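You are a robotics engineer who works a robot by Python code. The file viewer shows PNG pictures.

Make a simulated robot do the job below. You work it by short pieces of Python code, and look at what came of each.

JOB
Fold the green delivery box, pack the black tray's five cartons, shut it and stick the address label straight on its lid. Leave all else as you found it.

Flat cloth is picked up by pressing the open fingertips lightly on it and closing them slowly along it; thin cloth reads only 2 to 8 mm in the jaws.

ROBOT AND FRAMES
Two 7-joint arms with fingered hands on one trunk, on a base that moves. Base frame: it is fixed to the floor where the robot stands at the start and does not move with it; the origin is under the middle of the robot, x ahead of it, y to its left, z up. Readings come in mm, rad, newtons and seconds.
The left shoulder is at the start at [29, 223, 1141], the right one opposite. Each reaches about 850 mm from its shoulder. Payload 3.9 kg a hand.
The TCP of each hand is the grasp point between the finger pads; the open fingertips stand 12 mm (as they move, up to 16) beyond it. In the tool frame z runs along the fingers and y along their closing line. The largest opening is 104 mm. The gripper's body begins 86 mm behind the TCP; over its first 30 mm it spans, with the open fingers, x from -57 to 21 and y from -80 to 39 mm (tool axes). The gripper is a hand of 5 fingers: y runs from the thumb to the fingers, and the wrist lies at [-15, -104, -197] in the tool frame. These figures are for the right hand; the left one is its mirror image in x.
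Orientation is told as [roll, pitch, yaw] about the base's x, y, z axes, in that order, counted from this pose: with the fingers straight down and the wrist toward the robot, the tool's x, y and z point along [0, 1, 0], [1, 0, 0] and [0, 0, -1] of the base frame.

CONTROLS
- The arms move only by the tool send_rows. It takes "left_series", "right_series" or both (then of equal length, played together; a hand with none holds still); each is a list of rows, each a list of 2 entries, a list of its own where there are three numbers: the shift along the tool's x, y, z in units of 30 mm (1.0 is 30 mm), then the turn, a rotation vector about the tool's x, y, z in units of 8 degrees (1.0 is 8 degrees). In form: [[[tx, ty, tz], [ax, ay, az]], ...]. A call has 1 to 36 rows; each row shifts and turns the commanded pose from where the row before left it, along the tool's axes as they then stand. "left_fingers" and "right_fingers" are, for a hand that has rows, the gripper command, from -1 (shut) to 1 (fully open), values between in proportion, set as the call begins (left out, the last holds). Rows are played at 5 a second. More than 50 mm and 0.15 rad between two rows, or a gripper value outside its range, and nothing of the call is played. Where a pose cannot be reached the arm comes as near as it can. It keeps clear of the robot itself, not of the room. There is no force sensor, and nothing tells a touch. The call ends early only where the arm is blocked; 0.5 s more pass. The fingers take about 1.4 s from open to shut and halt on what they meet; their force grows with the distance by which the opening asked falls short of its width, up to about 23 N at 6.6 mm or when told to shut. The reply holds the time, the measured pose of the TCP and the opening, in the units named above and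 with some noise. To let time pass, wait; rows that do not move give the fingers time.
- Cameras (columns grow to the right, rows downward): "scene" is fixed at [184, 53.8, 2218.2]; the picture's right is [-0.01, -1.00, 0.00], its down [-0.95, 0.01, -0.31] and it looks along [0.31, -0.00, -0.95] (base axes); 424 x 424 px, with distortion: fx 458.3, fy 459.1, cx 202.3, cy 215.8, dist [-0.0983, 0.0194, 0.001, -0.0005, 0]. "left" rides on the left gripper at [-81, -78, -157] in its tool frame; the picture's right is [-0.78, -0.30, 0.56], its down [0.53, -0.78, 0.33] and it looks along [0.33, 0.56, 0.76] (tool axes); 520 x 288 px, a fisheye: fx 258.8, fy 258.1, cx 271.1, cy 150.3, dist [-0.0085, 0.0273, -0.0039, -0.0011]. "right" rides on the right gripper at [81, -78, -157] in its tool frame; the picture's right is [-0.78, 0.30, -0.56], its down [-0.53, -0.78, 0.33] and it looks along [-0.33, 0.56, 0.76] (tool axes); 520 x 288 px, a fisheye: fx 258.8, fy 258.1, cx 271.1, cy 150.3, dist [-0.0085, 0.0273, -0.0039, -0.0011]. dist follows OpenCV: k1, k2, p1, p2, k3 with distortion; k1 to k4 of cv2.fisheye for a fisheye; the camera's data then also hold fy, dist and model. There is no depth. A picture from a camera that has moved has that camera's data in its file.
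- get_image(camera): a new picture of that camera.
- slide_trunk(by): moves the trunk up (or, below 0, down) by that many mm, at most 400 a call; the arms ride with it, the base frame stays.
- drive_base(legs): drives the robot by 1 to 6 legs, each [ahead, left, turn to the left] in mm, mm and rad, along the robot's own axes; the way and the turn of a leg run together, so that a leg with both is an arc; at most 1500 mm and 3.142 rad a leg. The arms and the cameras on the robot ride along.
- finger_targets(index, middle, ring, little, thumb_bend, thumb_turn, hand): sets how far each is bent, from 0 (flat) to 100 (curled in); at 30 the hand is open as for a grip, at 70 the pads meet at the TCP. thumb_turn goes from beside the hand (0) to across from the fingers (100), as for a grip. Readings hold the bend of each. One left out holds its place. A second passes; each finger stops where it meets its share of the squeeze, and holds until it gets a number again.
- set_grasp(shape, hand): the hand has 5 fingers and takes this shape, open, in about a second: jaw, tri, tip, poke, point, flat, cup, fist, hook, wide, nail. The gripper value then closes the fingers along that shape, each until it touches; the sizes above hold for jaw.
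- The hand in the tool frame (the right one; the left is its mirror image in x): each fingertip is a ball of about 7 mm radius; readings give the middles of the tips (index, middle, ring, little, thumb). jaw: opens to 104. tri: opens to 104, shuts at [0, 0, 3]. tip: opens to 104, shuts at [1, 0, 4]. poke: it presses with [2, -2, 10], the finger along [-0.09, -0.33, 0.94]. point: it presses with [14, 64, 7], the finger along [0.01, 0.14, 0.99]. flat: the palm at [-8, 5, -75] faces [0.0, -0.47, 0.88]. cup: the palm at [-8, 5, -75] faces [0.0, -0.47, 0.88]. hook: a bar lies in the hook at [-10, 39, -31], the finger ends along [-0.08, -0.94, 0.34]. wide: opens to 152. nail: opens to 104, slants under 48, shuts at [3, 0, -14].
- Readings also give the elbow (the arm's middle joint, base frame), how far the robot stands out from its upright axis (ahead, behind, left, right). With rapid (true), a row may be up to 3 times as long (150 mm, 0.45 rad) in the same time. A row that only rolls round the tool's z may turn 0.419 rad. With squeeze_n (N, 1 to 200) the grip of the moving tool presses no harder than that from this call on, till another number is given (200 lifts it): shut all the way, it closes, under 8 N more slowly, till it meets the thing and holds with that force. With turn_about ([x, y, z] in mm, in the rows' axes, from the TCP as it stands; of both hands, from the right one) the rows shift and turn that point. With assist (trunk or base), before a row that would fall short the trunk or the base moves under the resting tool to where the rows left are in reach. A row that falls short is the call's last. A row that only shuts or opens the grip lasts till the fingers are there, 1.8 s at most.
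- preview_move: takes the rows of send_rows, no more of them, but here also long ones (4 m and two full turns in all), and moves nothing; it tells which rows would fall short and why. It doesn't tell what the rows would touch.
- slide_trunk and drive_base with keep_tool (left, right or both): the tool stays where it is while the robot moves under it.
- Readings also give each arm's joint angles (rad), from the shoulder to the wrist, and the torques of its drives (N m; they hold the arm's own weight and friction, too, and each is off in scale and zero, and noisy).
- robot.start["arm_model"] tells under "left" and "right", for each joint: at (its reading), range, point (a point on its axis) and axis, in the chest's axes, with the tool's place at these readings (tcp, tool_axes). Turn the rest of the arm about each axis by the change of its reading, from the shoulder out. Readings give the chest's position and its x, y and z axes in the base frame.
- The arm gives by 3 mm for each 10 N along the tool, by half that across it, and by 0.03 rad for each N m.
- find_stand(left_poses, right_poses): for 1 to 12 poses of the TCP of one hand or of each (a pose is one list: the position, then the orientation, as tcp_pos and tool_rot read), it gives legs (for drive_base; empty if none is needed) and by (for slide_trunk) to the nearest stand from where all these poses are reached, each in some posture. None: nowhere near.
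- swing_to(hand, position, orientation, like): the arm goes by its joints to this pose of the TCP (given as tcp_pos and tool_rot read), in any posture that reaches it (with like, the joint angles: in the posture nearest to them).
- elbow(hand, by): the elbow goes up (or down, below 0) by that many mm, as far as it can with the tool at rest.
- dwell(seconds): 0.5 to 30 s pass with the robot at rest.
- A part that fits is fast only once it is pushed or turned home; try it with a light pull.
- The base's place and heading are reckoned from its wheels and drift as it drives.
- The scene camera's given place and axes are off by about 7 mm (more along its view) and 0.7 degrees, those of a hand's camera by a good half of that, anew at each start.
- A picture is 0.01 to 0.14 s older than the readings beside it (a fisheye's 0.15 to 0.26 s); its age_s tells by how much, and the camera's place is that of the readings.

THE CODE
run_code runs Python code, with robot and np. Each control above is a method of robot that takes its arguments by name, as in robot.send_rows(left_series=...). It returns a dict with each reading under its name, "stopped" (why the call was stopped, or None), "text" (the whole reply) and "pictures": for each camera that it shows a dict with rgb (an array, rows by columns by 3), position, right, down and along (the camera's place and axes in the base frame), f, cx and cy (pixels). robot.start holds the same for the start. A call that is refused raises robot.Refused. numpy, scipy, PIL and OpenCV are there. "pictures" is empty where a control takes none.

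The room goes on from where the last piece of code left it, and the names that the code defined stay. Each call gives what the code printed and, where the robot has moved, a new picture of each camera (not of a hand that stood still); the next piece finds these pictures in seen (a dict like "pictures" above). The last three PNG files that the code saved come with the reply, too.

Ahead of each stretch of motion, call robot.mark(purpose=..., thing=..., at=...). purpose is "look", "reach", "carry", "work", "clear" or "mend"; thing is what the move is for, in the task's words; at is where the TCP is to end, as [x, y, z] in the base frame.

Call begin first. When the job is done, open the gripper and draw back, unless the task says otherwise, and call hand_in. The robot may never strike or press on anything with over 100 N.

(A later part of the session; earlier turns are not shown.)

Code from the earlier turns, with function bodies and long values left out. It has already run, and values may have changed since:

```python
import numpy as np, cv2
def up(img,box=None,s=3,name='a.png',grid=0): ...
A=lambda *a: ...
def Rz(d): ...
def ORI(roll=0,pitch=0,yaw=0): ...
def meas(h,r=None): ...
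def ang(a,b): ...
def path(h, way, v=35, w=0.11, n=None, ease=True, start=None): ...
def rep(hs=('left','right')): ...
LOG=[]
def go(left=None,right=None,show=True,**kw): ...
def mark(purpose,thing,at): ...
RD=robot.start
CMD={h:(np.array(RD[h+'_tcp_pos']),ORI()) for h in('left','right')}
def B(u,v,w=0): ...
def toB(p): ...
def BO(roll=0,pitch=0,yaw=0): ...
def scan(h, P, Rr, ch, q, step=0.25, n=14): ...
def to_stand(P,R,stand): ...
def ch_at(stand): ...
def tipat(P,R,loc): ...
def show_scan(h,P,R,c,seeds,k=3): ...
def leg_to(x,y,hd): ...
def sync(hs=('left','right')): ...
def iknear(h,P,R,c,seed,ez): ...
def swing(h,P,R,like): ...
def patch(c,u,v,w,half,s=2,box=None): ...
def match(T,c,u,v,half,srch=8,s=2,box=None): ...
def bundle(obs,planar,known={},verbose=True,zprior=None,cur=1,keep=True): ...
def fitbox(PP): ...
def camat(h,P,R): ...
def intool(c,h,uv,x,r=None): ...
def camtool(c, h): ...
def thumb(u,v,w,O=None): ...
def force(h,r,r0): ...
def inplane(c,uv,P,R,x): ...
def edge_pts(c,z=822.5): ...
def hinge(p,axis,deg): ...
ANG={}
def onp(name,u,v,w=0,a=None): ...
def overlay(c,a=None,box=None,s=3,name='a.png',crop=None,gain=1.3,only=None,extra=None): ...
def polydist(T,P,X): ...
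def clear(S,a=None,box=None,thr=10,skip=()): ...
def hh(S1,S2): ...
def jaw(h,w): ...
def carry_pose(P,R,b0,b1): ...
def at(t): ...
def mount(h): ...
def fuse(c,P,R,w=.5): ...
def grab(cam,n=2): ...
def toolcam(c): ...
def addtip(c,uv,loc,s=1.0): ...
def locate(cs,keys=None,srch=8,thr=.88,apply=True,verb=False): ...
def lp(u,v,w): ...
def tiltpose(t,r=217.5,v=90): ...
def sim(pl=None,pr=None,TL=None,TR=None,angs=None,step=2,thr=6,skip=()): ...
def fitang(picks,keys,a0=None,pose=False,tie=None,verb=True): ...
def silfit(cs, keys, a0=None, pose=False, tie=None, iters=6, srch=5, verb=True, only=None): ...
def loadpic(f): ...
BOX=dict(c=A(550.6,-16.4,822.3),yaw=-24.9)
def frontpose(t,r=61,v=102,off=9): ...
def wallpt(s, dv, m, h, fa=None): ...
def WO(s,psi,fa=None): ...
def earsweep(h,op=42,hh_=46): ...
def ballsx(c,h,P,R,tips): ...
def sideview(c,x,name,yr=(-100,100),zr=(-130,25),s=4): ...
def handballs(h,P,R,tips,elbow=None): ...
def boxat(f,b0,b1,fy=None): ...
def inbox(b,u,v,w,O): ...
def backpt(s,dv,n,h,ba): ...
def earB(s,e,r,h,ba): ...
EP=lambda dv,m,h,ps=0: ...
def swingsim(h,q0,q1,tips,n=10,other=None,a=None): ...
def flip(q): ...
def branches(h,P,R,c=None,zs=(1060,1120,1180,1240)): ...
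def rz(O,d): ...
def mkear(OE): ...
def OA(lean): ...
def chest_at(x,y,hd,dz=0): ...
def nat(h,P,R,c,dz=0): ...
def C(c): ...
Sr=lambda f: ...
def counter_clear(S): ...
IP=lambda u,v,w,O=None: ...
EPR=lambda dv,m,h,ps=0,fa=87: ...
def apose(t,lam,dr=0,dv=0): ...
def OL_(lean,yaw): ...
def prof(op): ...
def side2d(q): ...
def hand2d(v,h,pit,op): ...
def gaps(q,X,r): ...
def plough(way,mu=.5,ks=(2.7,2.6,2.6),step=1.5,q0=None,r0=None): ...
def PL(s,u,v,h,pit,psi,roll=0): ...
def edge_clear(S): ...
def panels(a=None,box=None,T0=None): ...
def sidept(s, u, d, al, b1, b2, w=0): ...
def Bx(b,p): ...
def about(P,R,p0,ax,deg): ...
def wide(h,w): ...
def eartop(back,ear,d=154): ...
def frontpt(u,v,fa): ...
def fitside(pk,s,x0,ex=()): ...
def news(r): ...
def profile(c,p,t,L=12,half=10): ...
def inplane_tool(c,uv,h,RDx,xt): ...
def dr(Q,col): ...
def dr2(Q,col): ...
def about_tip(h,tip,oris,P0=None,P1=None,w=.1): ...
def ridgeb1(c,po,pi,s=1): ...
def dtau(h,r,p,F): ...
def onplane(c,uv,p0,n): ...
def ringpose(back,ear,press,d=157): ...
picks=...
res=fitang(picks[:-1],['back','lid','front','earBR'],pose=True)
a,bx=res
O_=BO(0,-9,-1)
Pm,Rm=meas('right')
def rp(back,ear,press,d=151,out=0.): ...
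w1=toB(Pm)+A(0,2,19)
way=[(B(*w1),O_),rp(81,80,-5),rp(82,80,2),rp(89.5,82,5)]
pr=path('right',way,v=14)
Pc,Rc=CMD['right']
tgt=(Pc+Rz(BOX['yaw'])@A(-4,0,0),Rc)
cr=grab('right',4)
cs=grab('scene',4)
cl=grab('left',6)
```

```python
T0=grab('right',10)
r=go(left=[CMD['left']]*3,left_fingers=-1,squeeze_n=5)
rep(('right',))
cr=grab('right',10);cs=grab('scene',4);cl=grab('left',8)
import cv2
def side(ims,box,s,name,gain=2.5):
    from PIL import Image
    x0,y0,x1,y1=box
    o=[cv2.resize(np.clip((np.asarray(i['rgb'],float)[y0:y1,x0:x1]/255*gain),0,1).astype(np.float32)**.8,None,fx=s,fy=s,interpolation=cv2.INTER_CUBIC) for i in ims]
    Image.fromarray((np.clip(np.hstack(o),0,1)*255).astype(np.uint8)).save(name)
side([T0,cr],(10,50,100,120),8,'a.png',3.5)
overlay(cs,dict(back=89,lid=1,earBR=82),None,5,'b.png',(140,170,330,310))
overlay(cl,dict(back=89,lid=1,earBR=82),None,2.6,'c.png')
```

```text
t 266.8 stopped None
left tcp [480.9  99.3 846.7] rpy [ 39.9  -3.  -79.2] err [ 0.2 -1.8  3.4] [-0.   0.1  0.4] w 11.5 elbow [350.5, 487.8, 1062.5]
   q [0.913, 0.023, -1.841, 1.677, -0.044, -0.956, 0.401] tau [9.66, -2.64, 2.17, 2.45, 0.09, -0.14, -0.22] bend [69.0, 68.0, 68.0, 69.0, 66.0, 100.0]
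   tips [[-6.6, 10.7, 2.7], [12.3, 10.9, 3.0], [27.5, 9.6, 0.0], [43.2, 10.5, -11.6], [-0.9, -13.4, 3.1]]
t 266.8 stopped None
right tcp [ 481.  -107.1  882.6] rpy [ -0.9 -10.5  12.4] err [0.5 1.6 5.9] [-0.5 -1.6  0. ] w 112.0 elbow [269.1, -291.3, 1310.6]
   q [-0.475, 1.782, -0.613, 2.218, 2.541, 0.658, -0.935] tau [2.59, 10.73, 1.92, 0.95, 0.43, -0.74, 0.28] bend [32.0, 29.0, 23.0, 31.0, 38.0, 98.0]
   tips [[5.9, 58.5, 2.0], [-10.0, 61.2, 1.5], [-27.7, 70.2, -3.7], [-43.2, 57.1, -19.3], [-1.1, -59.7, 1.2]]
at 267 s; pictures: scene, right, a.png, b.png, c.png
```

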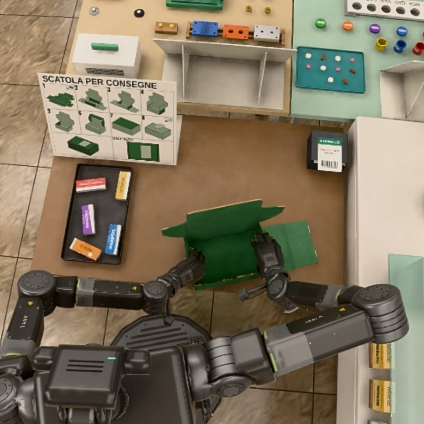

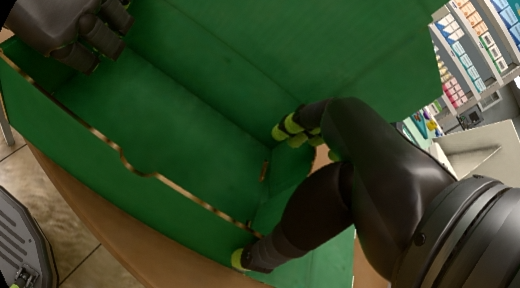

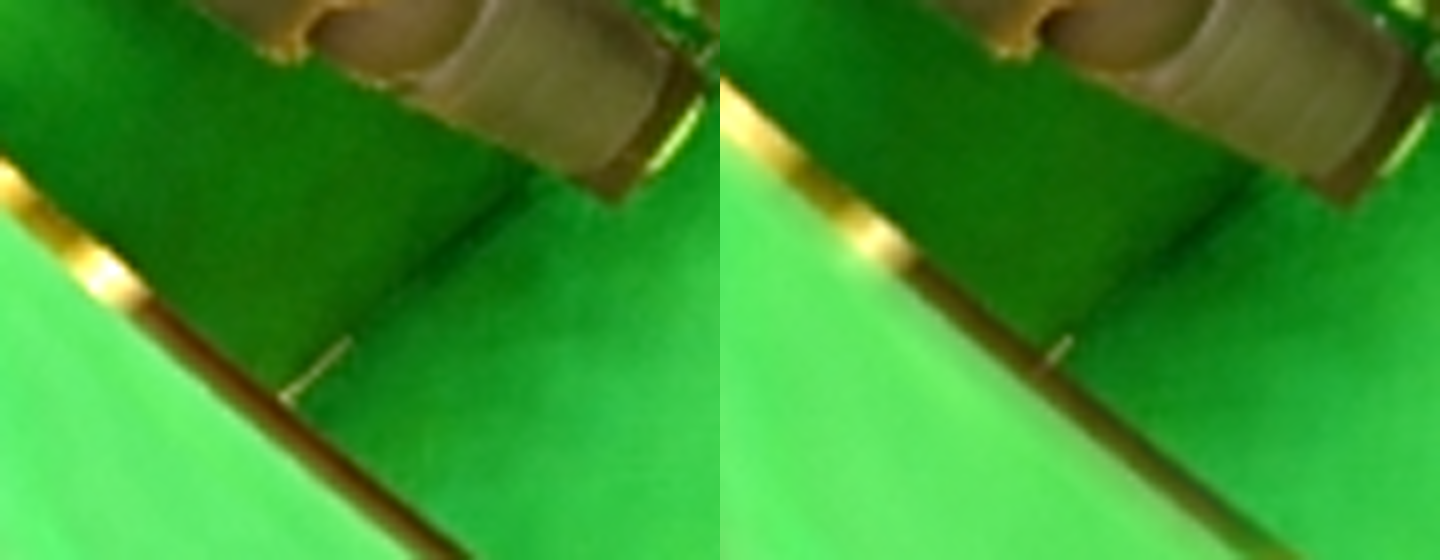

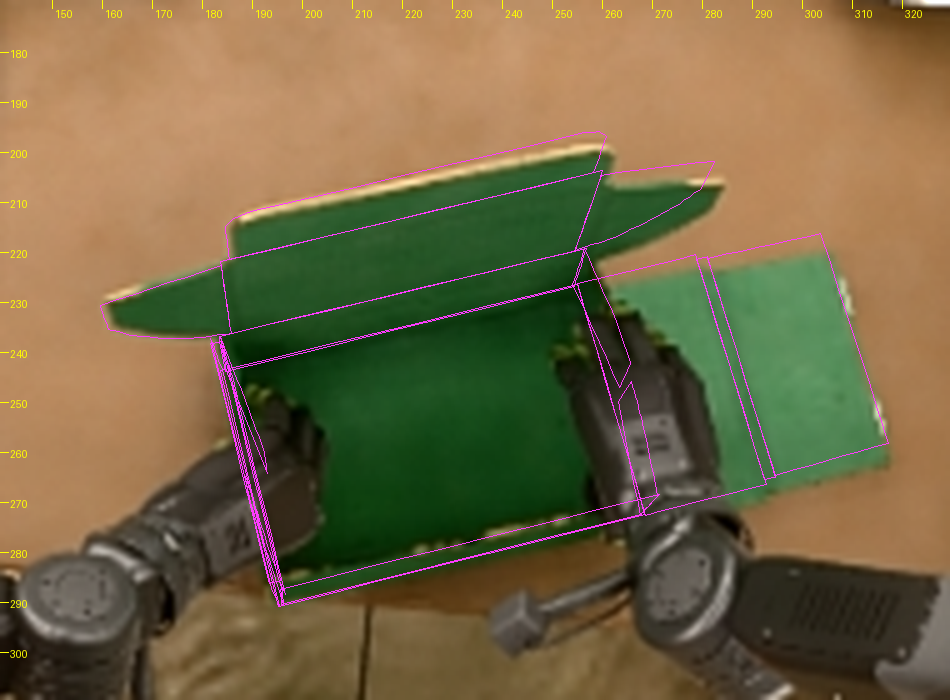

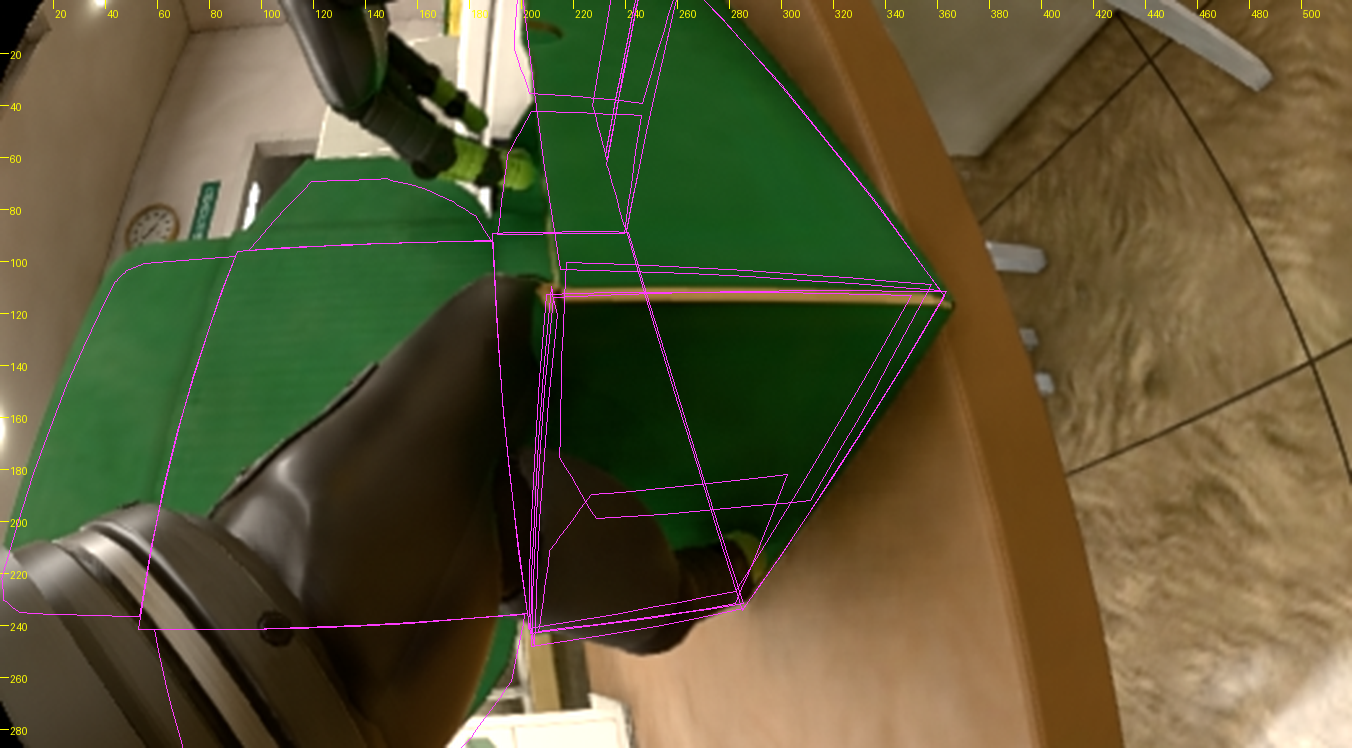

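```python
BOX.update(c=A(493.2,-11.8,822.3),yaw=11.6);ANG.update(back=89,lid=1,front=91,earBR=80)
Pb,Rb=CMD['left'];r_b=r
shots=[(cl,cr)]
def presspose(d):
    return (Pb+A(0,0,-d)+Rz(BOX['yaw'])@A(0,.15*d,0),ORI(40+.2*d,-3,-79.6))
mark('work','green delivery box',presspose(20)[0])
for d in(9,19):
    r=go(left=path('left',[presspose(d)],v=5),left_fingers=-1,squeeze_n=8)
    Pm,Rm=meas('left');print('contact h',toB(Pm+Rm@A(-9,7,-85)).round(1),'F',force('left',r,r_b))
    shots.append((grab('left',8),grab('right',8)))
side([s[0] for s in shots],(195,100,235,135),12,'a.png',1.6)
side([s[1] for s in shots],(30,70,90,120),8,'b.png',3.5)
print(r['text'][:300])
```

```text
t 268.7 stopped None
left tcp [481.4 100.7 845.2] rpy [ 39.9  -3.2 -79. ] err [ 1.  -1.7 10.9] [-0.6  1.8  0.5] w 10.2 elbow [350.3, 486.8, 1059.5]
   q [0.904, 0.021, -1.838, 1.672, -0.054, -0.956, 0.403] tau [2.72, 1.32, -4.72, -0.49, 1.77, -0.24, -0.58] bend [70.0, 69.0, 68.0, 70.0, 66.0, 100.0]
   tips [[-5.8, 9.0, 3.4], [10.9, 10.2, 3.5], [27.5, 9.6, 0.0], [41.3, 10.1, -12.1], [0.9, -13.0, 2.9]]
contact h [-50.4 109.5  82.6] F [ -0.5  -1.4 -15.7]
STOPPED time: 270.0
left_tcp_pos: [484.2, 96.0, 844.9]
left_tool_rot: [0.669, -0.064, -1.368]
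left_width: 10.2
left_shape: jaw
left_bend: [70.0, 69.0, 68.0, 69.0, 66.0, 100.0]
left_fingertips: [[-5.8, 9.0, 3.4], [10.9, 10.2, 3.5], [27.2, 10.5, 0.6], [41.3, 10.1, -12.1], [1.0, -11.2, 2.6]]
left_joint angles: [0.915, 0.017, -1.833, 1.674, -0.024, -0.953, 0.414]
left_joint torques: [10.11, -3.12, 2.9, 3.0, -0.52, 0.43, -0.08]
left_elbow: [351.6, 485.8, 1060.3]
right_tcp_pos: [480.6, -107.5, 876.5]
right_tool_rot: [-0.001, -0.155, 0.212]
right_width: 105.4
right_shape: wide
right_bend: [31.0, 30.0, 30.0, 30.0, 35.0, 97.0]
right_fingertips: [[5.9, 56.0, 4.5], [-11.0, 60.5, 2.7], [-27.6, 59.9, -0.8], [-43.2, 57.4, -19.4], [0.1, -60.9, 1.3]]
right_joint angles: [-0.48, 1.789, -0.604, 2.213, 2.569, 0.632, -0.939]
right_joint torques: [5.18, 12.62, 4.47, 1.55, -0.41, 0.69, 0.09]
right_elbow: [272.3, -293.9, 1310.3]
left joints allow a turn about the tool's z of: [1.571, -1.047]
trunk travel left (down, up): [-381.0, 10.0]
robot x, y, heading: [122.3, 234.6, 0.177]
stands out: [364.0, 311.0, 279.0, 621.0]
chest position: [96.8, 224.3, 1265.6]
chest axes: [[0.9846, 0.1748, -0.0016], [-0.1748, 0.9846, 0.0031], [0.0021, -0.0027, 1.0]]
stopped in row 3 (left hand): the arm was blocked; the commanded pose is now the measured one
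t 270.0 stopped stopped in row 3 (left hand): the arm was blocked; the commanded pose is now the measured one
left tcp [484.2  96.  844.9] rpy [ 38.3  -3.7 -78.4] err [ 4.1 -7.9 20.6] [-1.7  5.2  0.9] w 10.2 elbow [351.6, 485.8, 1060.3]
   q [0.915, 0.017, -1.833, 1.674, -0.024, -0.953, 0.414] tau [10.11, -3.12, 2.9, 3.0, -0.52, 0.43, -0.08] bend [70.0, 69.0, 68.0, 69.0, 66.0, 100.0]
   tips [[-5.8, 9.0, 3.4], [10.9, 10.2, 3.5], [27.2, 10.5, 0.6], [41.3, 10.1, -12.1], [1.0, -11.2, 2.6]]
contact h [-46.9 104.3  84. ] F [ 0.9 -3.6  0.6]
time: 270.0
left_tcp_pos: [484.2, 96.0, 844.9]
left_tool_rot: [0.669, -0.064, -1.368]
left_width: 10.2
left_shape: jaw
left_bend: [70.0, 69.0, 68.0, 69.0, 66.0, 100.0]
left_fingertips: [[-5.8, 9.0, 3.4], [10.9, 10.2, 3.5], [27.2, 10.5, 0.6], [41.3, 10.1, -12.1], [1.0, -11.2, 2.6]]
left_joint angles:
at 270 s; pictures: scene, right, left, a.png, b.png
```

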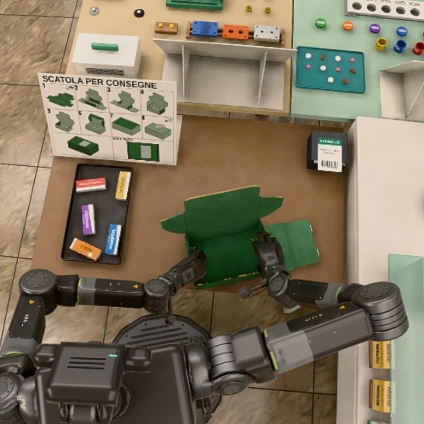

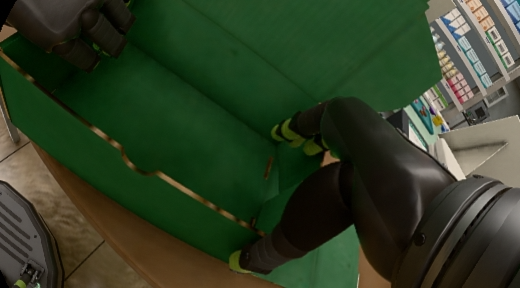

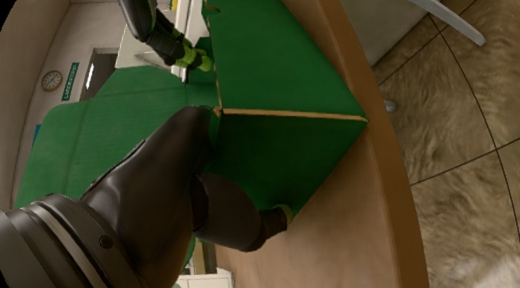

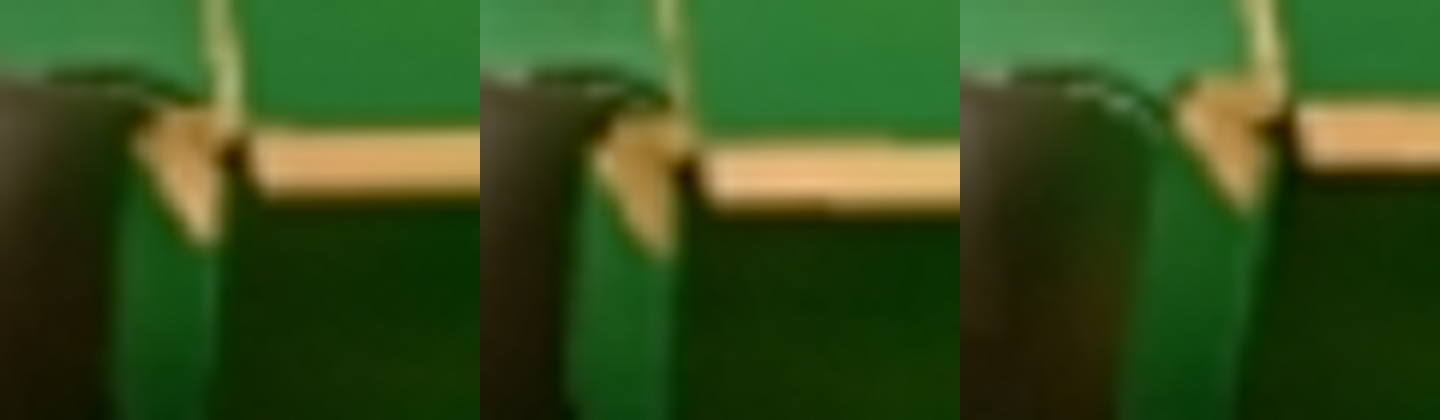

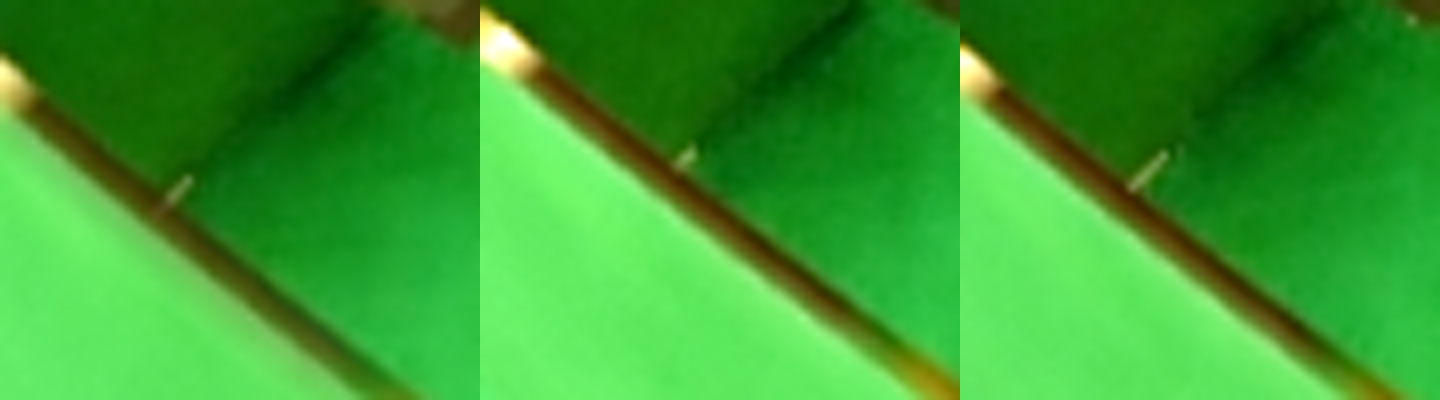

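```python
sync()
cr=grab('right',6);cs=grab('scene',4);cl=grab('left',6)
overlay(cr,dict(back=84),None,2.6,'a.png')
overlay(cs,dict(back=84),None,5,'b.png',(140,170,330,310))
overlay(cl,dict(back=84),None,2.6,'c.png')
for h in('left','right'):
    Pm,Rm=meas(h)
    print(h,toB(Pm).round(1),[toB(Pm+Rm@np.array(t)).round(1) for t in RD[h+'_fingertips']])
for rr in LOG[-45:]:
    Pl,Rl=meas('left',rr)
    print(rr['time'],Pl.round(1),np.degrees(rr['left_tool_rot']).round(1),rr['left_width'],rr['left_shape'],rr['left_bend'],[t[1] for t in rr['left_fingertips']],np.round(rr['left_joint torques'],1),bool(rr['stopped']))
```

```text
left [ 12.9 107.4  22.6] [array([10.4, 98. , 16.9]), array([23.6, 97.5, 27.3]), array([34.6, 98. , 39.6]), array([37.8, 99.6, 58.3]), array([ 15.3, 118.5,  20.5])]
right [-31.6 -91.2  54.2] [array([ 24.4, -84.8,  58.4]), array([  28.7, -101.6,   60.9]), array([  27.7, -118.2,   64.3]), array([  22.5, -133.9,   82.3]), array([-91.6, -91.7,  43.5])]
199.8 [454.7  80.2 876.3] [  0.2  -3.7 -85.8] 54.1 fingers [49.0, 47.0, 51.0, 54.0, 50.0, 100.0] [34.4, 37.3, 31.9, 29.4, -34.2] [12.5  1.5 -0.3 -0.4 -0.1  0.5  0. ] False
204.8 [454.6  80.1 876.1] [  0.   -3.4 -85.9] 53.9 fingers [49.0, 48.0, 51.0, 54.0, 50.0, 100.0] [34.3, 35.1, 31.9, 29.4, -34.2] [15.2  1.4  4.1 -0.9 -0.1 -0.2 -0.1] False
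206.8 [454.8  80.4 875.8] [  0.   -3.4 -85.9] 53.9 fingers [49.0, 48.0, 51.0, 54.0, 50.0, 100.0] [34.3, 35.1, 31.9, 29.4, -34.2] [15.4  0.5  4.1 -1.5  0.  -0.2  0. ] False
208.2 [454.6  80.5 875.7] [  0.   -3.4 -85.9] 54.0 fingers [50.0, 48.0, 52.0, 54.0, 50.0, 100.0] [34.3, 35.1, 31.9, 29.4, -34.5] [14.7  0.7  4.8 -1.4  0.  -0.3 -0.1] False
210.3 [455.1  88.3 873.1] [ -0.3   2.1 -87.5] 28.7 jaw [61.0, 60.0, 58.0, 61.0, 61.0, 100.0] [19.7, 21.1, 23.0, 21.6, -14.8] [14.8  1.2  5.2 -2.8 -0.  -0.7  0. ] False
212.4 [455.9  91.2 851. ] [ -0.2   2.  -87.5] 28.1 jaw [58.0, 58.0, 58.0, 58.0, 59.0, 100.0] [21.7, 23.0, 23.0, 24.8, -23.1] [14.7  1.4  3.4 -2.1 -0.  -0.   0. ] False
213.8 [455.   95.8 849.6] [ -0.3   2.  -87.5] 18.5 jaw [64.0, 63.0, 62.0, 63.0, 77.0, 100.0] [16.3, 17.4, 18.2, 18.8, -2.4] [15.   0.7  5.2 -2.6  0.1 -0.9  0. ] False
214.8 [455.7  96.4 849.4] [ -0.5  -8.3 -87.7] 14.8 jaw [65.0, 64.0, 63.0, 63.0, 75.0, 100.0] [14.9, 15.9, 17.1, 18.4, -3.1] [18.  -1.4  6.9 -1.8  0.2 -1.1  0.2] False
216.8 [454.8  93.3 849.3] [ -0.2   8.1 -87.6] 12.0 jaw [65.0, 64.0, 65.0, 66.0, 73.0, 100.0] [14.5, 15.2, 15.9, 14.3, -2.9] [15.6  0.6  4.6 -1.6  0.2 -0.8  0.1] False
218.1 [455.   92.9 849.3] [ -0.1   8.1 -87.5] 17.1 fingers [57.0, 57.0, 59.0, 57.0, 70.0, 100.0] [25.2, 24.7, 23.2, 26.0, -6.3] [14.6  1.   4.2 -2.6 -0.  -0.5 -0.1] False
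220.4 [454.7  93.  849.3] [ 21.8  -3.7 -88.1] 16.5 fingers [58.0, 58.0, 57.0, 57.0, 69.0, 100.0] [23.3, 24.6, 24.5, 26.0, -6.8] [13.5  1.   4.3 -1.2 -0.4 -0.5  0. ] False
221.6 [454.5  92.6 849.8] [ 21.7  -3.5 -88.4] 12.6 fingers [62.0, 64.0, 66.0, 67.0, 69.0, 100.0] [17.4, 13.8, 12.2, 14.1, -8.9] [13.6  1.3  3.2 -1.   0.  -0.4  0.2] False
222.8 [455.   93.1 852.6] [ 21.8   1.2 -88.2] 12.7 fingers [62.0, 65.0, 67.0, 66.0, 69.0, 100.0] [17.4, 13.0, 12.2, 15.2, -8.9] [13.4  2.3  4.  -1.2 -0.5 -0.6  0. ] False
223.6 [455.8  93.9 852.1] [ 21.8   1.2 -88.2] 5.4 fingers [71.0, 70.0, 71.0, 66.0, 68.0, 100.0] [5.9, 6.9, 7.5, 15.2, -13.3] [13.7  1.2  3.7 -0.9 -0.3 -0.3  0. ] False
225.0 [454.7  90.9 833.8] [ 22.3  -2.8 -88.2] 6.5 fingers [73.0, 72.0, 72.0, 66.0, 68.0, 100.0] [3.1, 3.8, 3.8, 15.2, -16.0] [ 9.4  1.7 -1.5  1.2  0.9  0.3  0.1] False
226.2 [454.2  88.9 832.1] [ 26.2  -3.  -88. ] 6.7 fingers [74.0, 72.0, 72.0, 66.0, 68.0, 100.0] [0.4, 3.6, 1.7, 15.2, -17.0] [  1.9   0.7 -10.4   1.    2.8   1.3   0.1] False
227.7 [453.7  89.7 833.2] [ 24.7 -10.  -87.5] 8.0 fingers [73.0, 72.0, 71.0, 66.0, 68.0, 100.0] [1.2, 3.6, 3.8, 15.2, -18.5] [ 3.4  6.3 -9.8 -3.7  2.  -0.7 -0.2] False
229.2 [456.2  89.8 834.1] [ 28.9  -8.8 -87.8] 7.3 fingers [73.0, 72.0, 72.0, 66.0, 66.0, 100.0] [1.2, 3.6, 3.1, 15.2, -19.1] [ 7.7  3.8 -3.7 -3.7  0.3 -1.7 -0.9] False
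230.3 [455.2  88.  832.6] [ 29.2  -8.7 -87.9] 7.4 fingers [73.0, 73.0, 72.0, 66.0, 66.0, 100.0] [1.2, 2.2, 3.1, 15.2, -19.7] [  2.4   4.7 -10.5  -6.3   1.7  -1.4  -0.8] False
231.7 [456.1  89.4 835.7] [ 21.7  -4.6 -87.8] 8.6 fingers [73.0, 73.0, 73.0, 66.0, 70.0, 100.0] [0.4, 0.6, 0.4, 15.2, -21.8] [14.5 -1.5  6.5  1.9 -0.4  0.4  0.1] False
233.0 [455.6  90.2 836.5] [ 21.5  -4.9 -87.8] 30.3 fingers [59.0, 62.0, 64.0, 61.0, 66.0, 100.0] [20.7, 18.2, 15.6, 22.0, -22.8] [12.4 -2.2  4.9  0.9 -0.3  0.2 -0. ] False
234.8 [455.5  89.9 835.4] [ 21.7  -4.8 -88. ] 11.0 fingers [77.0, 77.0, 76.0, 72.0, 70.0, 100.0] [-7.5, -5.6, -6.0, 5.0, -27.4] [14.1 -1.6  5.8  1.6 -0.4  0.1  0. ] False
236.6 [456.1  95.4 835.2] [ 20.7  -1.7 -87.9] 6.6 jaw [71.0, 71.0, 71.0, 69.0, 68.0, 100.0] [6.9, 6.1, 6.3, 10.3, -11.8] [14.4 -3.3  6.   2.7 -0.4  0.6 -0. ] False
238.6 [455.   91.5 836.5] [ 28.9  -4.2 -86.8] 5.5 jaw [71.0, 70.0, 69.0, 70.0, 68.0, 100.0] [8.1, 8.6, 8.7, 9.3, -10.9] [11.5 -2.8  3.7  2.9 -0.4  0.2 -0.1] True
240.7 [455.   91.3 835.2] [ 19.9  -1.  -86.9] 5.4 jaw [70.0, 70.0, 70.0, 70.0, 69.0, 100.0] [9.1, 8.9, 8.5, 6.9, -9.7] [13.6 -3.3  6.5  2.  -0.4  0.6  0.1] False
242.2 [455.2  91.4 835.4] [ 19.8  -1.1 -86.7] 5.7 jaw [70.0, 69.0, 70.0, 70.0, 69.0, 100.0] [9.3, 9.3, 8.5, 6.9, -9.7] [14.2 -3.6  5.3  2.7 -0.1  0.6  0.1] False
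243.6 [456.   89.8 836.8] [ 19.8  -1.1 -86.7] 7.7 jaw [70.0, 69.0, 70.0, 70.0, 68.0, 100.0] [9.5, 9.3, 8.5, 6.9, -10.2] [14.1 -2.8  6.3  3.1 -0.4  0.4  0.1] False
244.9 [454.8  88.5 834.7] [ 29.5  -0.9 -86.3] 7.4 jaw [71.0, 70.0, 70.0, 70.0, 68.0, 100.0] [7.5, 7.8, 7.2, 6.9, -11.9] [ -0.6   2.9 -11.6  -1.6   3.2  -1.   -0.6] False
246.0 [457.1  90.7 836.4] [ 20.   -1.1 -86.5] 7.0 jaw [70.0, 70.0, 70.0, 70.0, 68.0, 100.0] [8.7, 7.8, 7.4, 6.9, -11.3] [11.6 -4.1  5.2  3.2 -0.3  1.1  0. ] False
246.9 [456.1  90.2 834.9] [ 19.8  -1.1 -86.4] 15.1 fingers [65.0, 63.0, 64.0, 63.0, 68.0, 100.0] [16.3, 17.0, 16.4, 19.0, -13.6] [13.2 -3.5  5.8  3.  -0.2  0.8  0. ] False
248.9 [456.5  90.7 834.1] [ 19.8  -1.1 -86.4] 33.3 fingers [51.0, 50.0, 50.0, 49.0, 68.0, 100.0] [34.2, 33.1, 34.0, 38.2, -13.4] [13.1 -3.   6.1  3.2 -0.5  0.6 -0. ] False
250.1 [456.6  90.2 834.6] [ 19.9  -1.3 -86.4] 33.2 fingers [50.0, 50.0, 50.0, 48.0, 68.0, 100.0] [34.2, 33.1, 34.0, 38.2, -13.4] [12.8 -2.5  5.   2.5 -0.3  0.3 -0.1] False
252.3 [468.4  91.  844.3] [ 35.9  -7.2 -85.8] 36.5 fingers [50.0, 50.0, 50.0, 48.0, 68.0, 100.0] [34.5, 33.1, 34.0, 38.2, -15.5] [ 7.1  1.3 -1.2  0.1  0.3 -1.  -0.6] False
253.6 [468.5  90.8 844.2] [ 36.1  -7.1 -85.8] 32.7 fingers [52.0, 56.0, 59.0, 58.0, 68.0, 100.0] [31.4, 25.3, 20.8, 24.6, -15.5] [ 8.   2.7 -1.2  0.3  0.3 -0.8 -0.5] False
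255.0 [467.1  91.8 841.7] [ 36.1  -3.  -86.3] 32.3 fingers [52.0, 58.0, 70.0, 62.0, 68.0, 100.0] [31.4, 23.5, 9.6, 20.3, -14.3] [ 7.2  0.2 -1.7 -0.4  0.6 -0.6 -0.4] False
256.6 [466.8  91.3 841.5] [ 35.9  -3.  -86.6] 15.4 fingers [70.0, 71.0, 73.0, 62.0, 69.0, 100.0] [8.5, 6.6, 1.6, 20.8, -21.3] [ 7.6  0.4 -1.7 -0.8  0.7 -0.6 -0.6] False
258.4 [466.4  90.7 840.6] [ 35.9  -3.3 -86.7] 14.5 fingers [71.0, 72.0, 73.0, 62.0, 70.0, 100.0] [6.1, 3.4, 0.2, 20.8, -22.6] [ 7.5  0.7 -1.6 -1.3  0.4 -1.  -0.6] False
259.7 [466.4  90.9 840.7] [ 35.9  -3.3 -86.7] 14.5 fingers [71.0, 72.0, 73.0, 62.0, 70.0, 100.0] [6.1, 3.4, 0.2, 20.8, -22.6] [ 7.4  1.  -1.9 -0.5  0.6 -1.  -0.6] False
261.4 [481.7  99.4 847.7] [ 40.1  -3.1 -79.6] 21.0 jaw [59.0, 62.0, 61.0, 61.0, 62.0, 100.0] [20.9, 17.6, 18.8, 21.2, -19.2] [10.5 -0.4  1.5  0.9  0.1 -0.5 -0.3] False
262.8 [480.9  99.7 846.5] [ 39.8  -2.6 -78.9] 11.8 jaw [70.0, 69.0, 69.0, 69.0, 66.0, 100.0] [10.3, 10.3, 8.6, 11.3, -13.0] [ 9.3 -2.   3.   2.7 -0.2  0.3 -0.2] False
264.5 [481.   99.5 846.6] [ 39.8  -2.9 -79.1] 9.1 jaw [69.0, 69.0, 68.0, 69.0, 67.0, 100.0] [10.3, 10.2, 9.6, 11.3, -12.2] [ 9.6 -1.5  2.8  2.1 -0.3  0.2 -0.1] False
265.7 [480.9  99.6 846.5] [ 39.8  -2.9 -79.2] 10.2 jaw [69.0, 69.0, 68.0, 69.0, 67.0, 100.0] [10.3, 10.2, 9.6, 11.3, -12.2] [ 9.8 -2.   2.3  2.7 -0.1 -0.  -0.2] False
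266.8 [480.9  99.3 846.7] [ 39.9  -3.  -79.2] 11.5 jaw [69.0, 68.0, 68.0, 69.0, 66.0, 100.0] [10.7, 10.9, 9.6, 10.5, -13.4] [ 9.7 -2.6  2.2  2.4  0.1 -0.1 -0.2] False
268.7 [481.4 100.7 845.2] [ 39.9  -3.2 -79. ] 10.2 jaw [70.0, 69.0, 68.0, 70.0, 66.0, 100.0] [9.0, 10.2, 9.6, 10.1, -13.0] [ 2.7  1.3 -4.7 -0.5  1.8 -0.2 -0.6] False
270.0 [484.2  96.  844.9] [ 38.3  -3.7 -78.4] 10.2 jaw [70.0, 69.0, 68.0, 69.0, 66.0, 100.0] [9.0, 10.2, 10.5, 10.1, -11.2] [10.1 -3.1  2.9  3.  -0.5  0.4 -0.1] True
at 270 s; pictures: a.png, b.png, c.png
```

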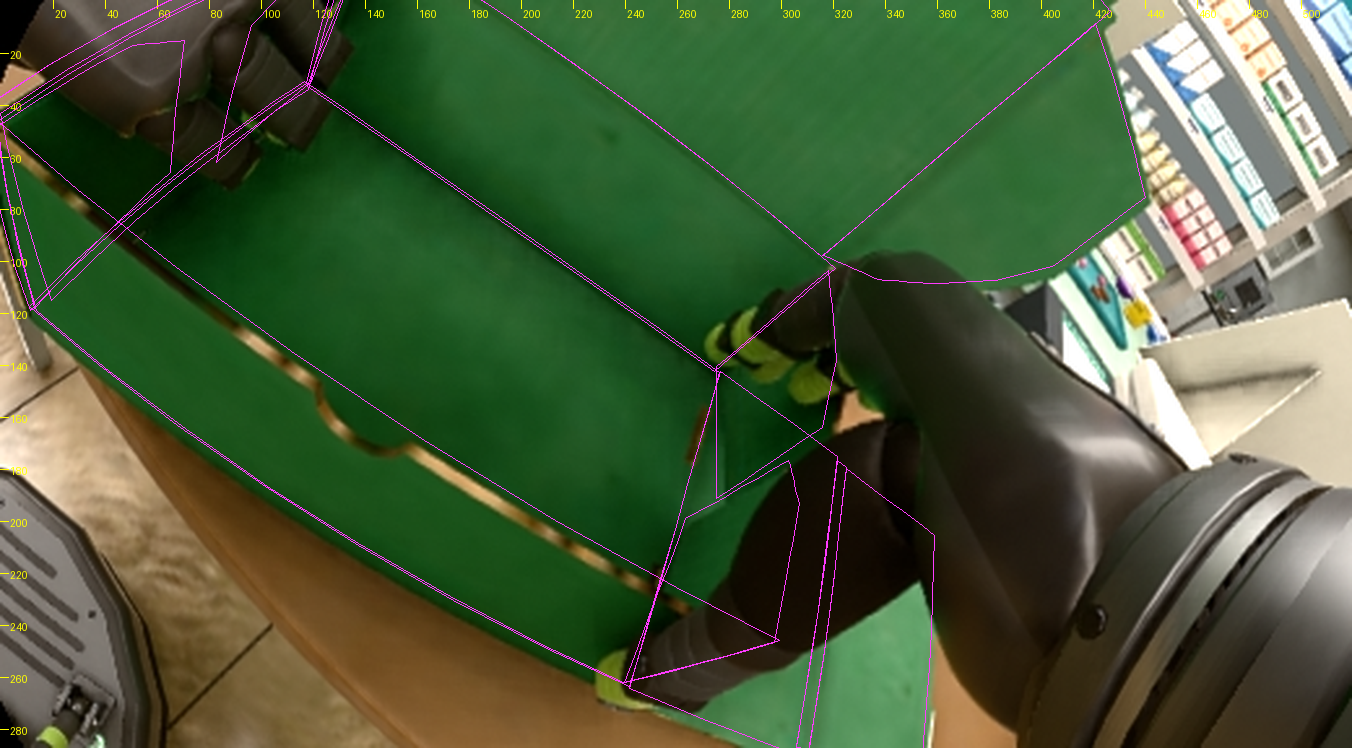

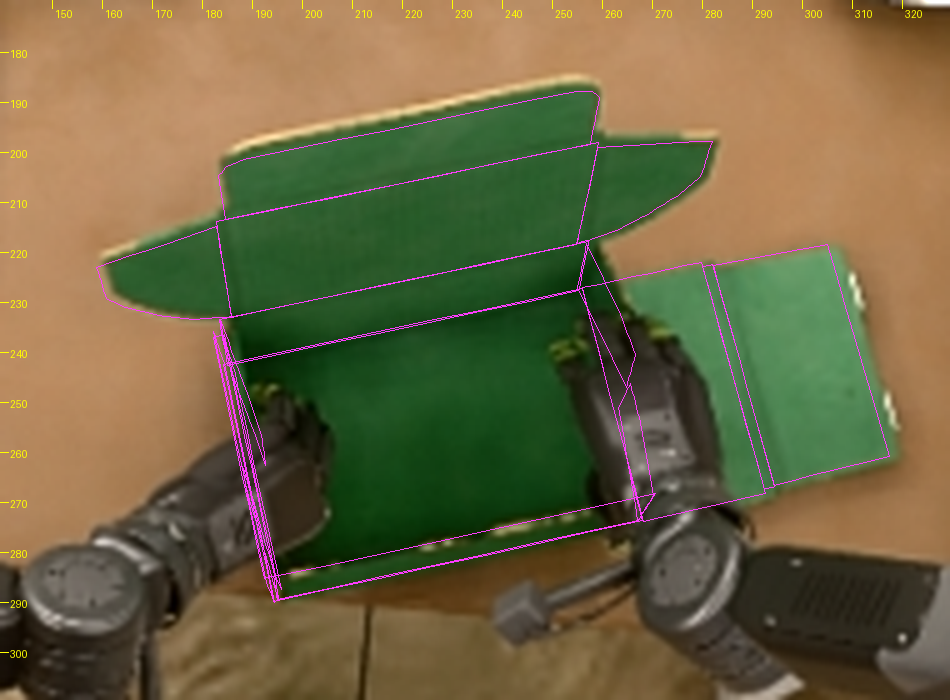

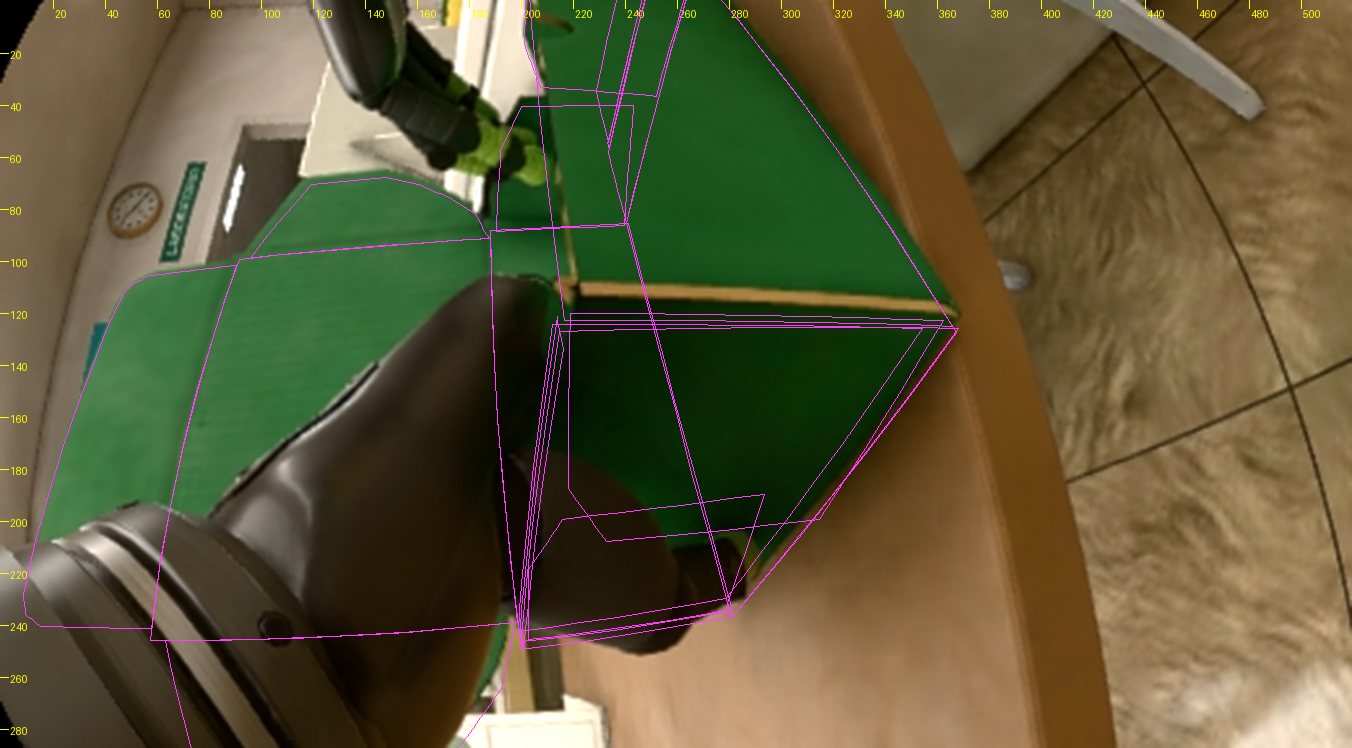

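```python
cl=grab('left',12)
up(cl['rgb'],(200,95,240,130),24,'a.png',5)
up(cl['rgb'],(340,100,380,135),24,'b.png',5)
up(cs['rgb'],(150,175,325,300),7,'c.png',10)
print(toB(C(cl)['position']).round(1))
g=np.asarray(cl['rgb'],float)
for x in(230,260,290,320,345):
    col=g[100:128,x-2:x+3].mean(1);lin=(col[:,0]/255)**2.2
    pk=lin.max();i=lin.argmax();bg=min(lin[:3].mean(),lin[-3:].mean())
    print(x,'peak row',100+i,'width lin',round((lin-bg).clip(0).sum()/(pk-bg),2),'width gamma',round(((col[:,0]-col[-3:,0].mean()).clip(0)[max(i-5,0):i+6]).sum()/(col[:,0].max()-col[-3:,0].mean()),2))
```

```text
[-149.3  189.3   93. ]
230 peak row 111 width lin 4.17 width gamma 5.3
260 peak row 112 width lin 4.15 width gamma 5.21
290 peak row 113 width lin 4.11 width gamma 5.07
320 peak row 115 width lin 3.75 width gamma 4.6
345 peak row 117 width lin 3.68 width gamma 4.4
at 270 s; pictures: a.png, b.png, c.png
```

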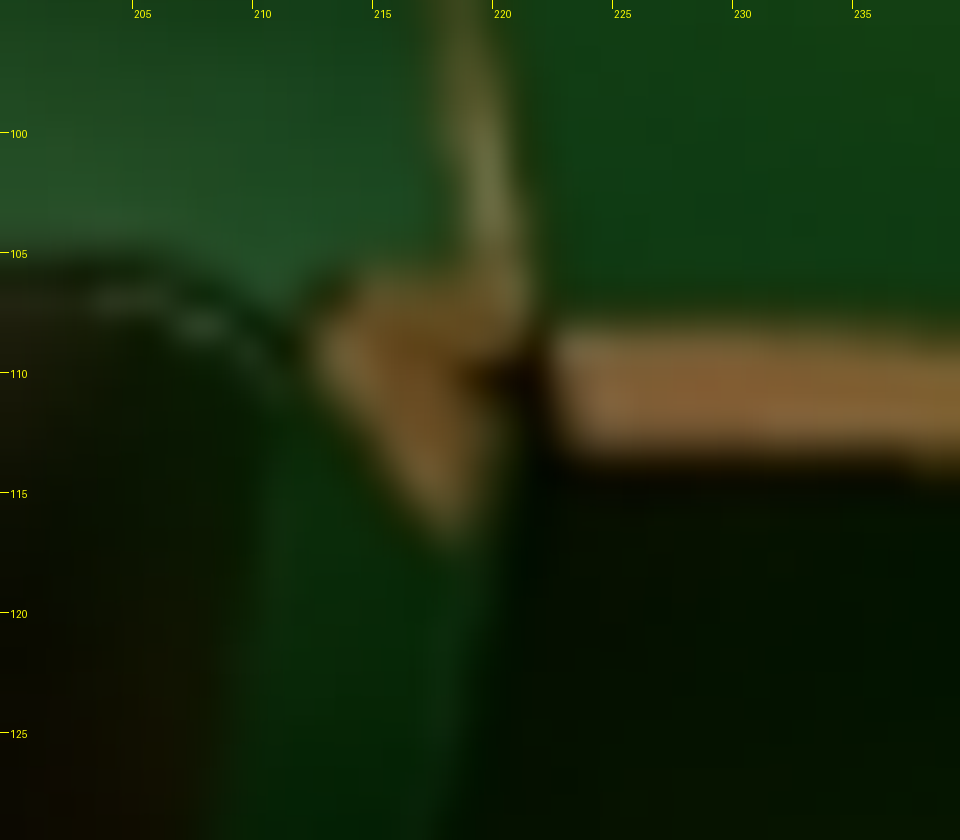

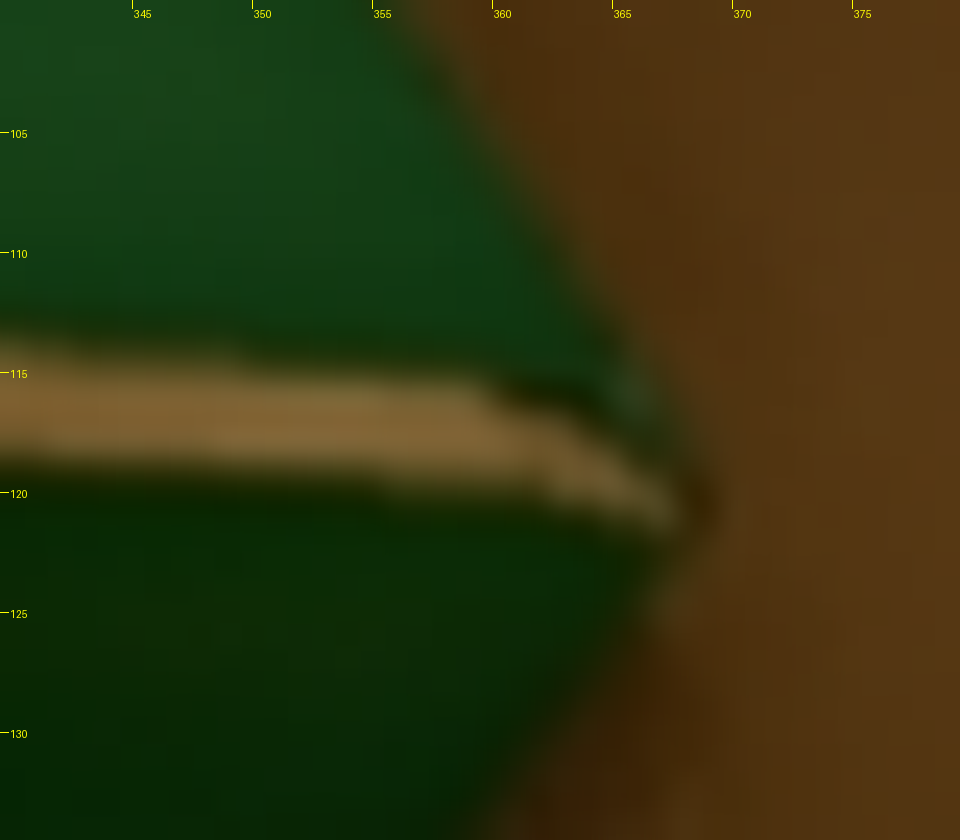

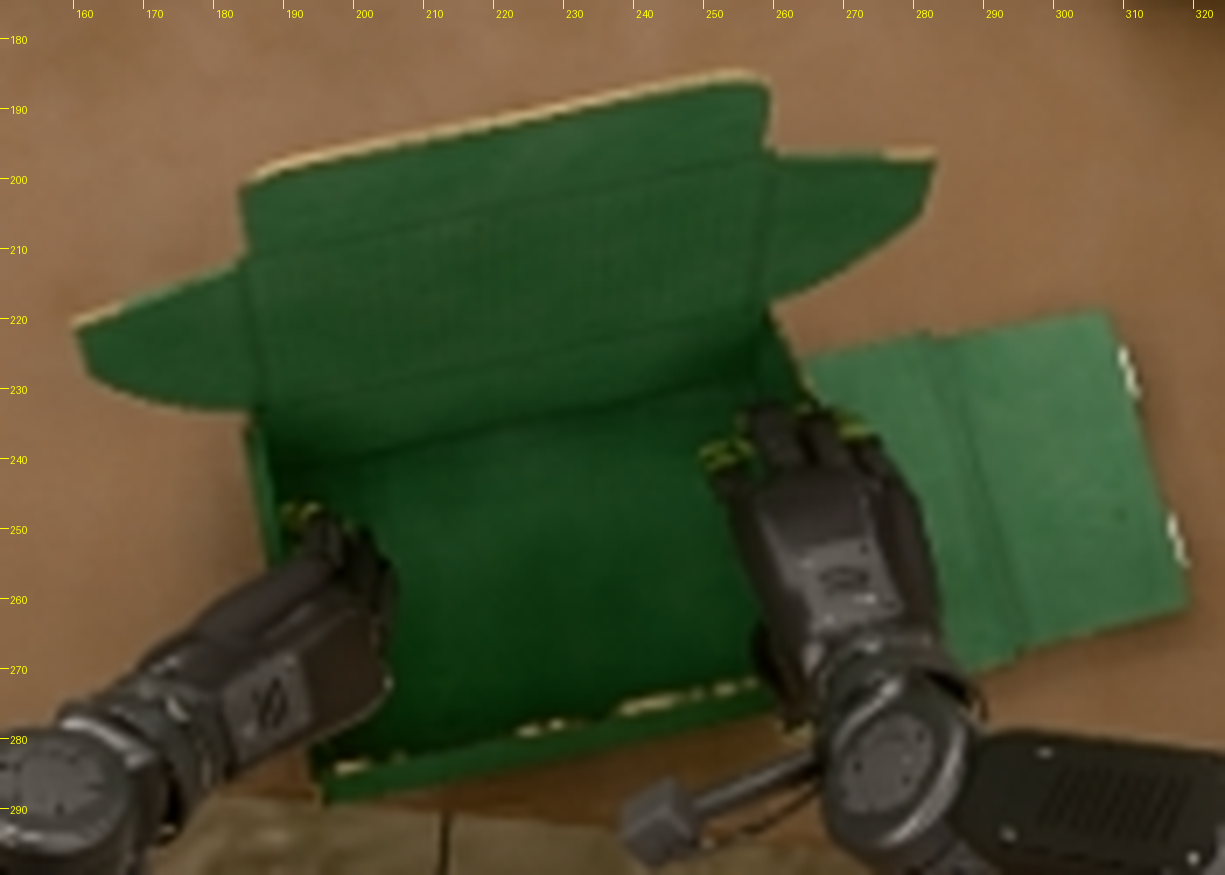

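```python
cr=grab('right',6)
picks=[(cl,(367.5,120),'base',-76.5,117),(cl,(284,231),'base',76.5,117),
(cs,(307.5,219),'inR',71,-279),(cs,(319.3,261),'inR',-71,-279),(cr,(270.5,156.5),'base',56,-111.7),(cr,(265,177.5),'base',24,-111.7),
(cs,(160,220.8),'flapL',271,176),(cs,(283.2,196.2),'flapR',271,-176),(cs,(259.5,195.8),'lid',302,-104),(cs,(184,211.5),'lid',302,104),
(cl,(221,108),'front',-154,114.5),(cr,(2,52),'front',-154,114.5),(cl,(222.5,111),'outL',-76.5,196)]
res=fitang(picks,['back','lid','front','outL'],pose=True)
a,bx=res;BOX.update(c=bx['c'].copy(),yaw=float(bx['yaw']));ANG.update({k:float(v) for k,v in a.items()})
print(BOX)
for h in('left','right'):
    Pm,Rm=meas(h)
    print(h,toB(Pm).round(1),[toB(Pm+Rm@np.array(t)).round(1) for t in RD[h+'_fingertips']])
overlay(cr,dict(earBR=80),None,5,'a.png',(220,80,370,290))
overlay(cl,None,None,2.6,'c.png')
```

```text
{'back': 81.7, 'lid': 0.5, 'front': 92.1, 'outL': 87.4} [-3.9 -4.2  0.2] res [ 0.2 -4.6 -2.7  0.9 -1.1 -0.  -0.3  0.3  0.9 -0.1  0.3  0.7  0.   0.6
 -0.5 -0.4 -0.6  0.   0.8 -0.  -4.6  2.3 -3.7  0.1 -7.6  1.4]
{'c': array([490.2536463 , -16.71749555, 822.3       ]), 'yaw': 11.838862479815846}
left [ 17.2 111.6  22.6] [array([ 14.7, 102.2,  16.9]), array([ 27.9, 101.6,  27.3]), array([ 38.9, 102. ,  39.6]), array([ 42.1, 103.6,  58.3]), array([ 19.6, 122.6,  20.5])]
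right [-28.1 -86.9  54.2] [array([ 27.9, -80.7,  58.4]), array([ 32.2, -97.6,  60.9]), array([  31.1, -114.2,   64.3]), array([  25.9, -129.8,   82.3]), array([-88. , -87.1,  43.5])]
at 270 s; pictures: a.png, c.png
```

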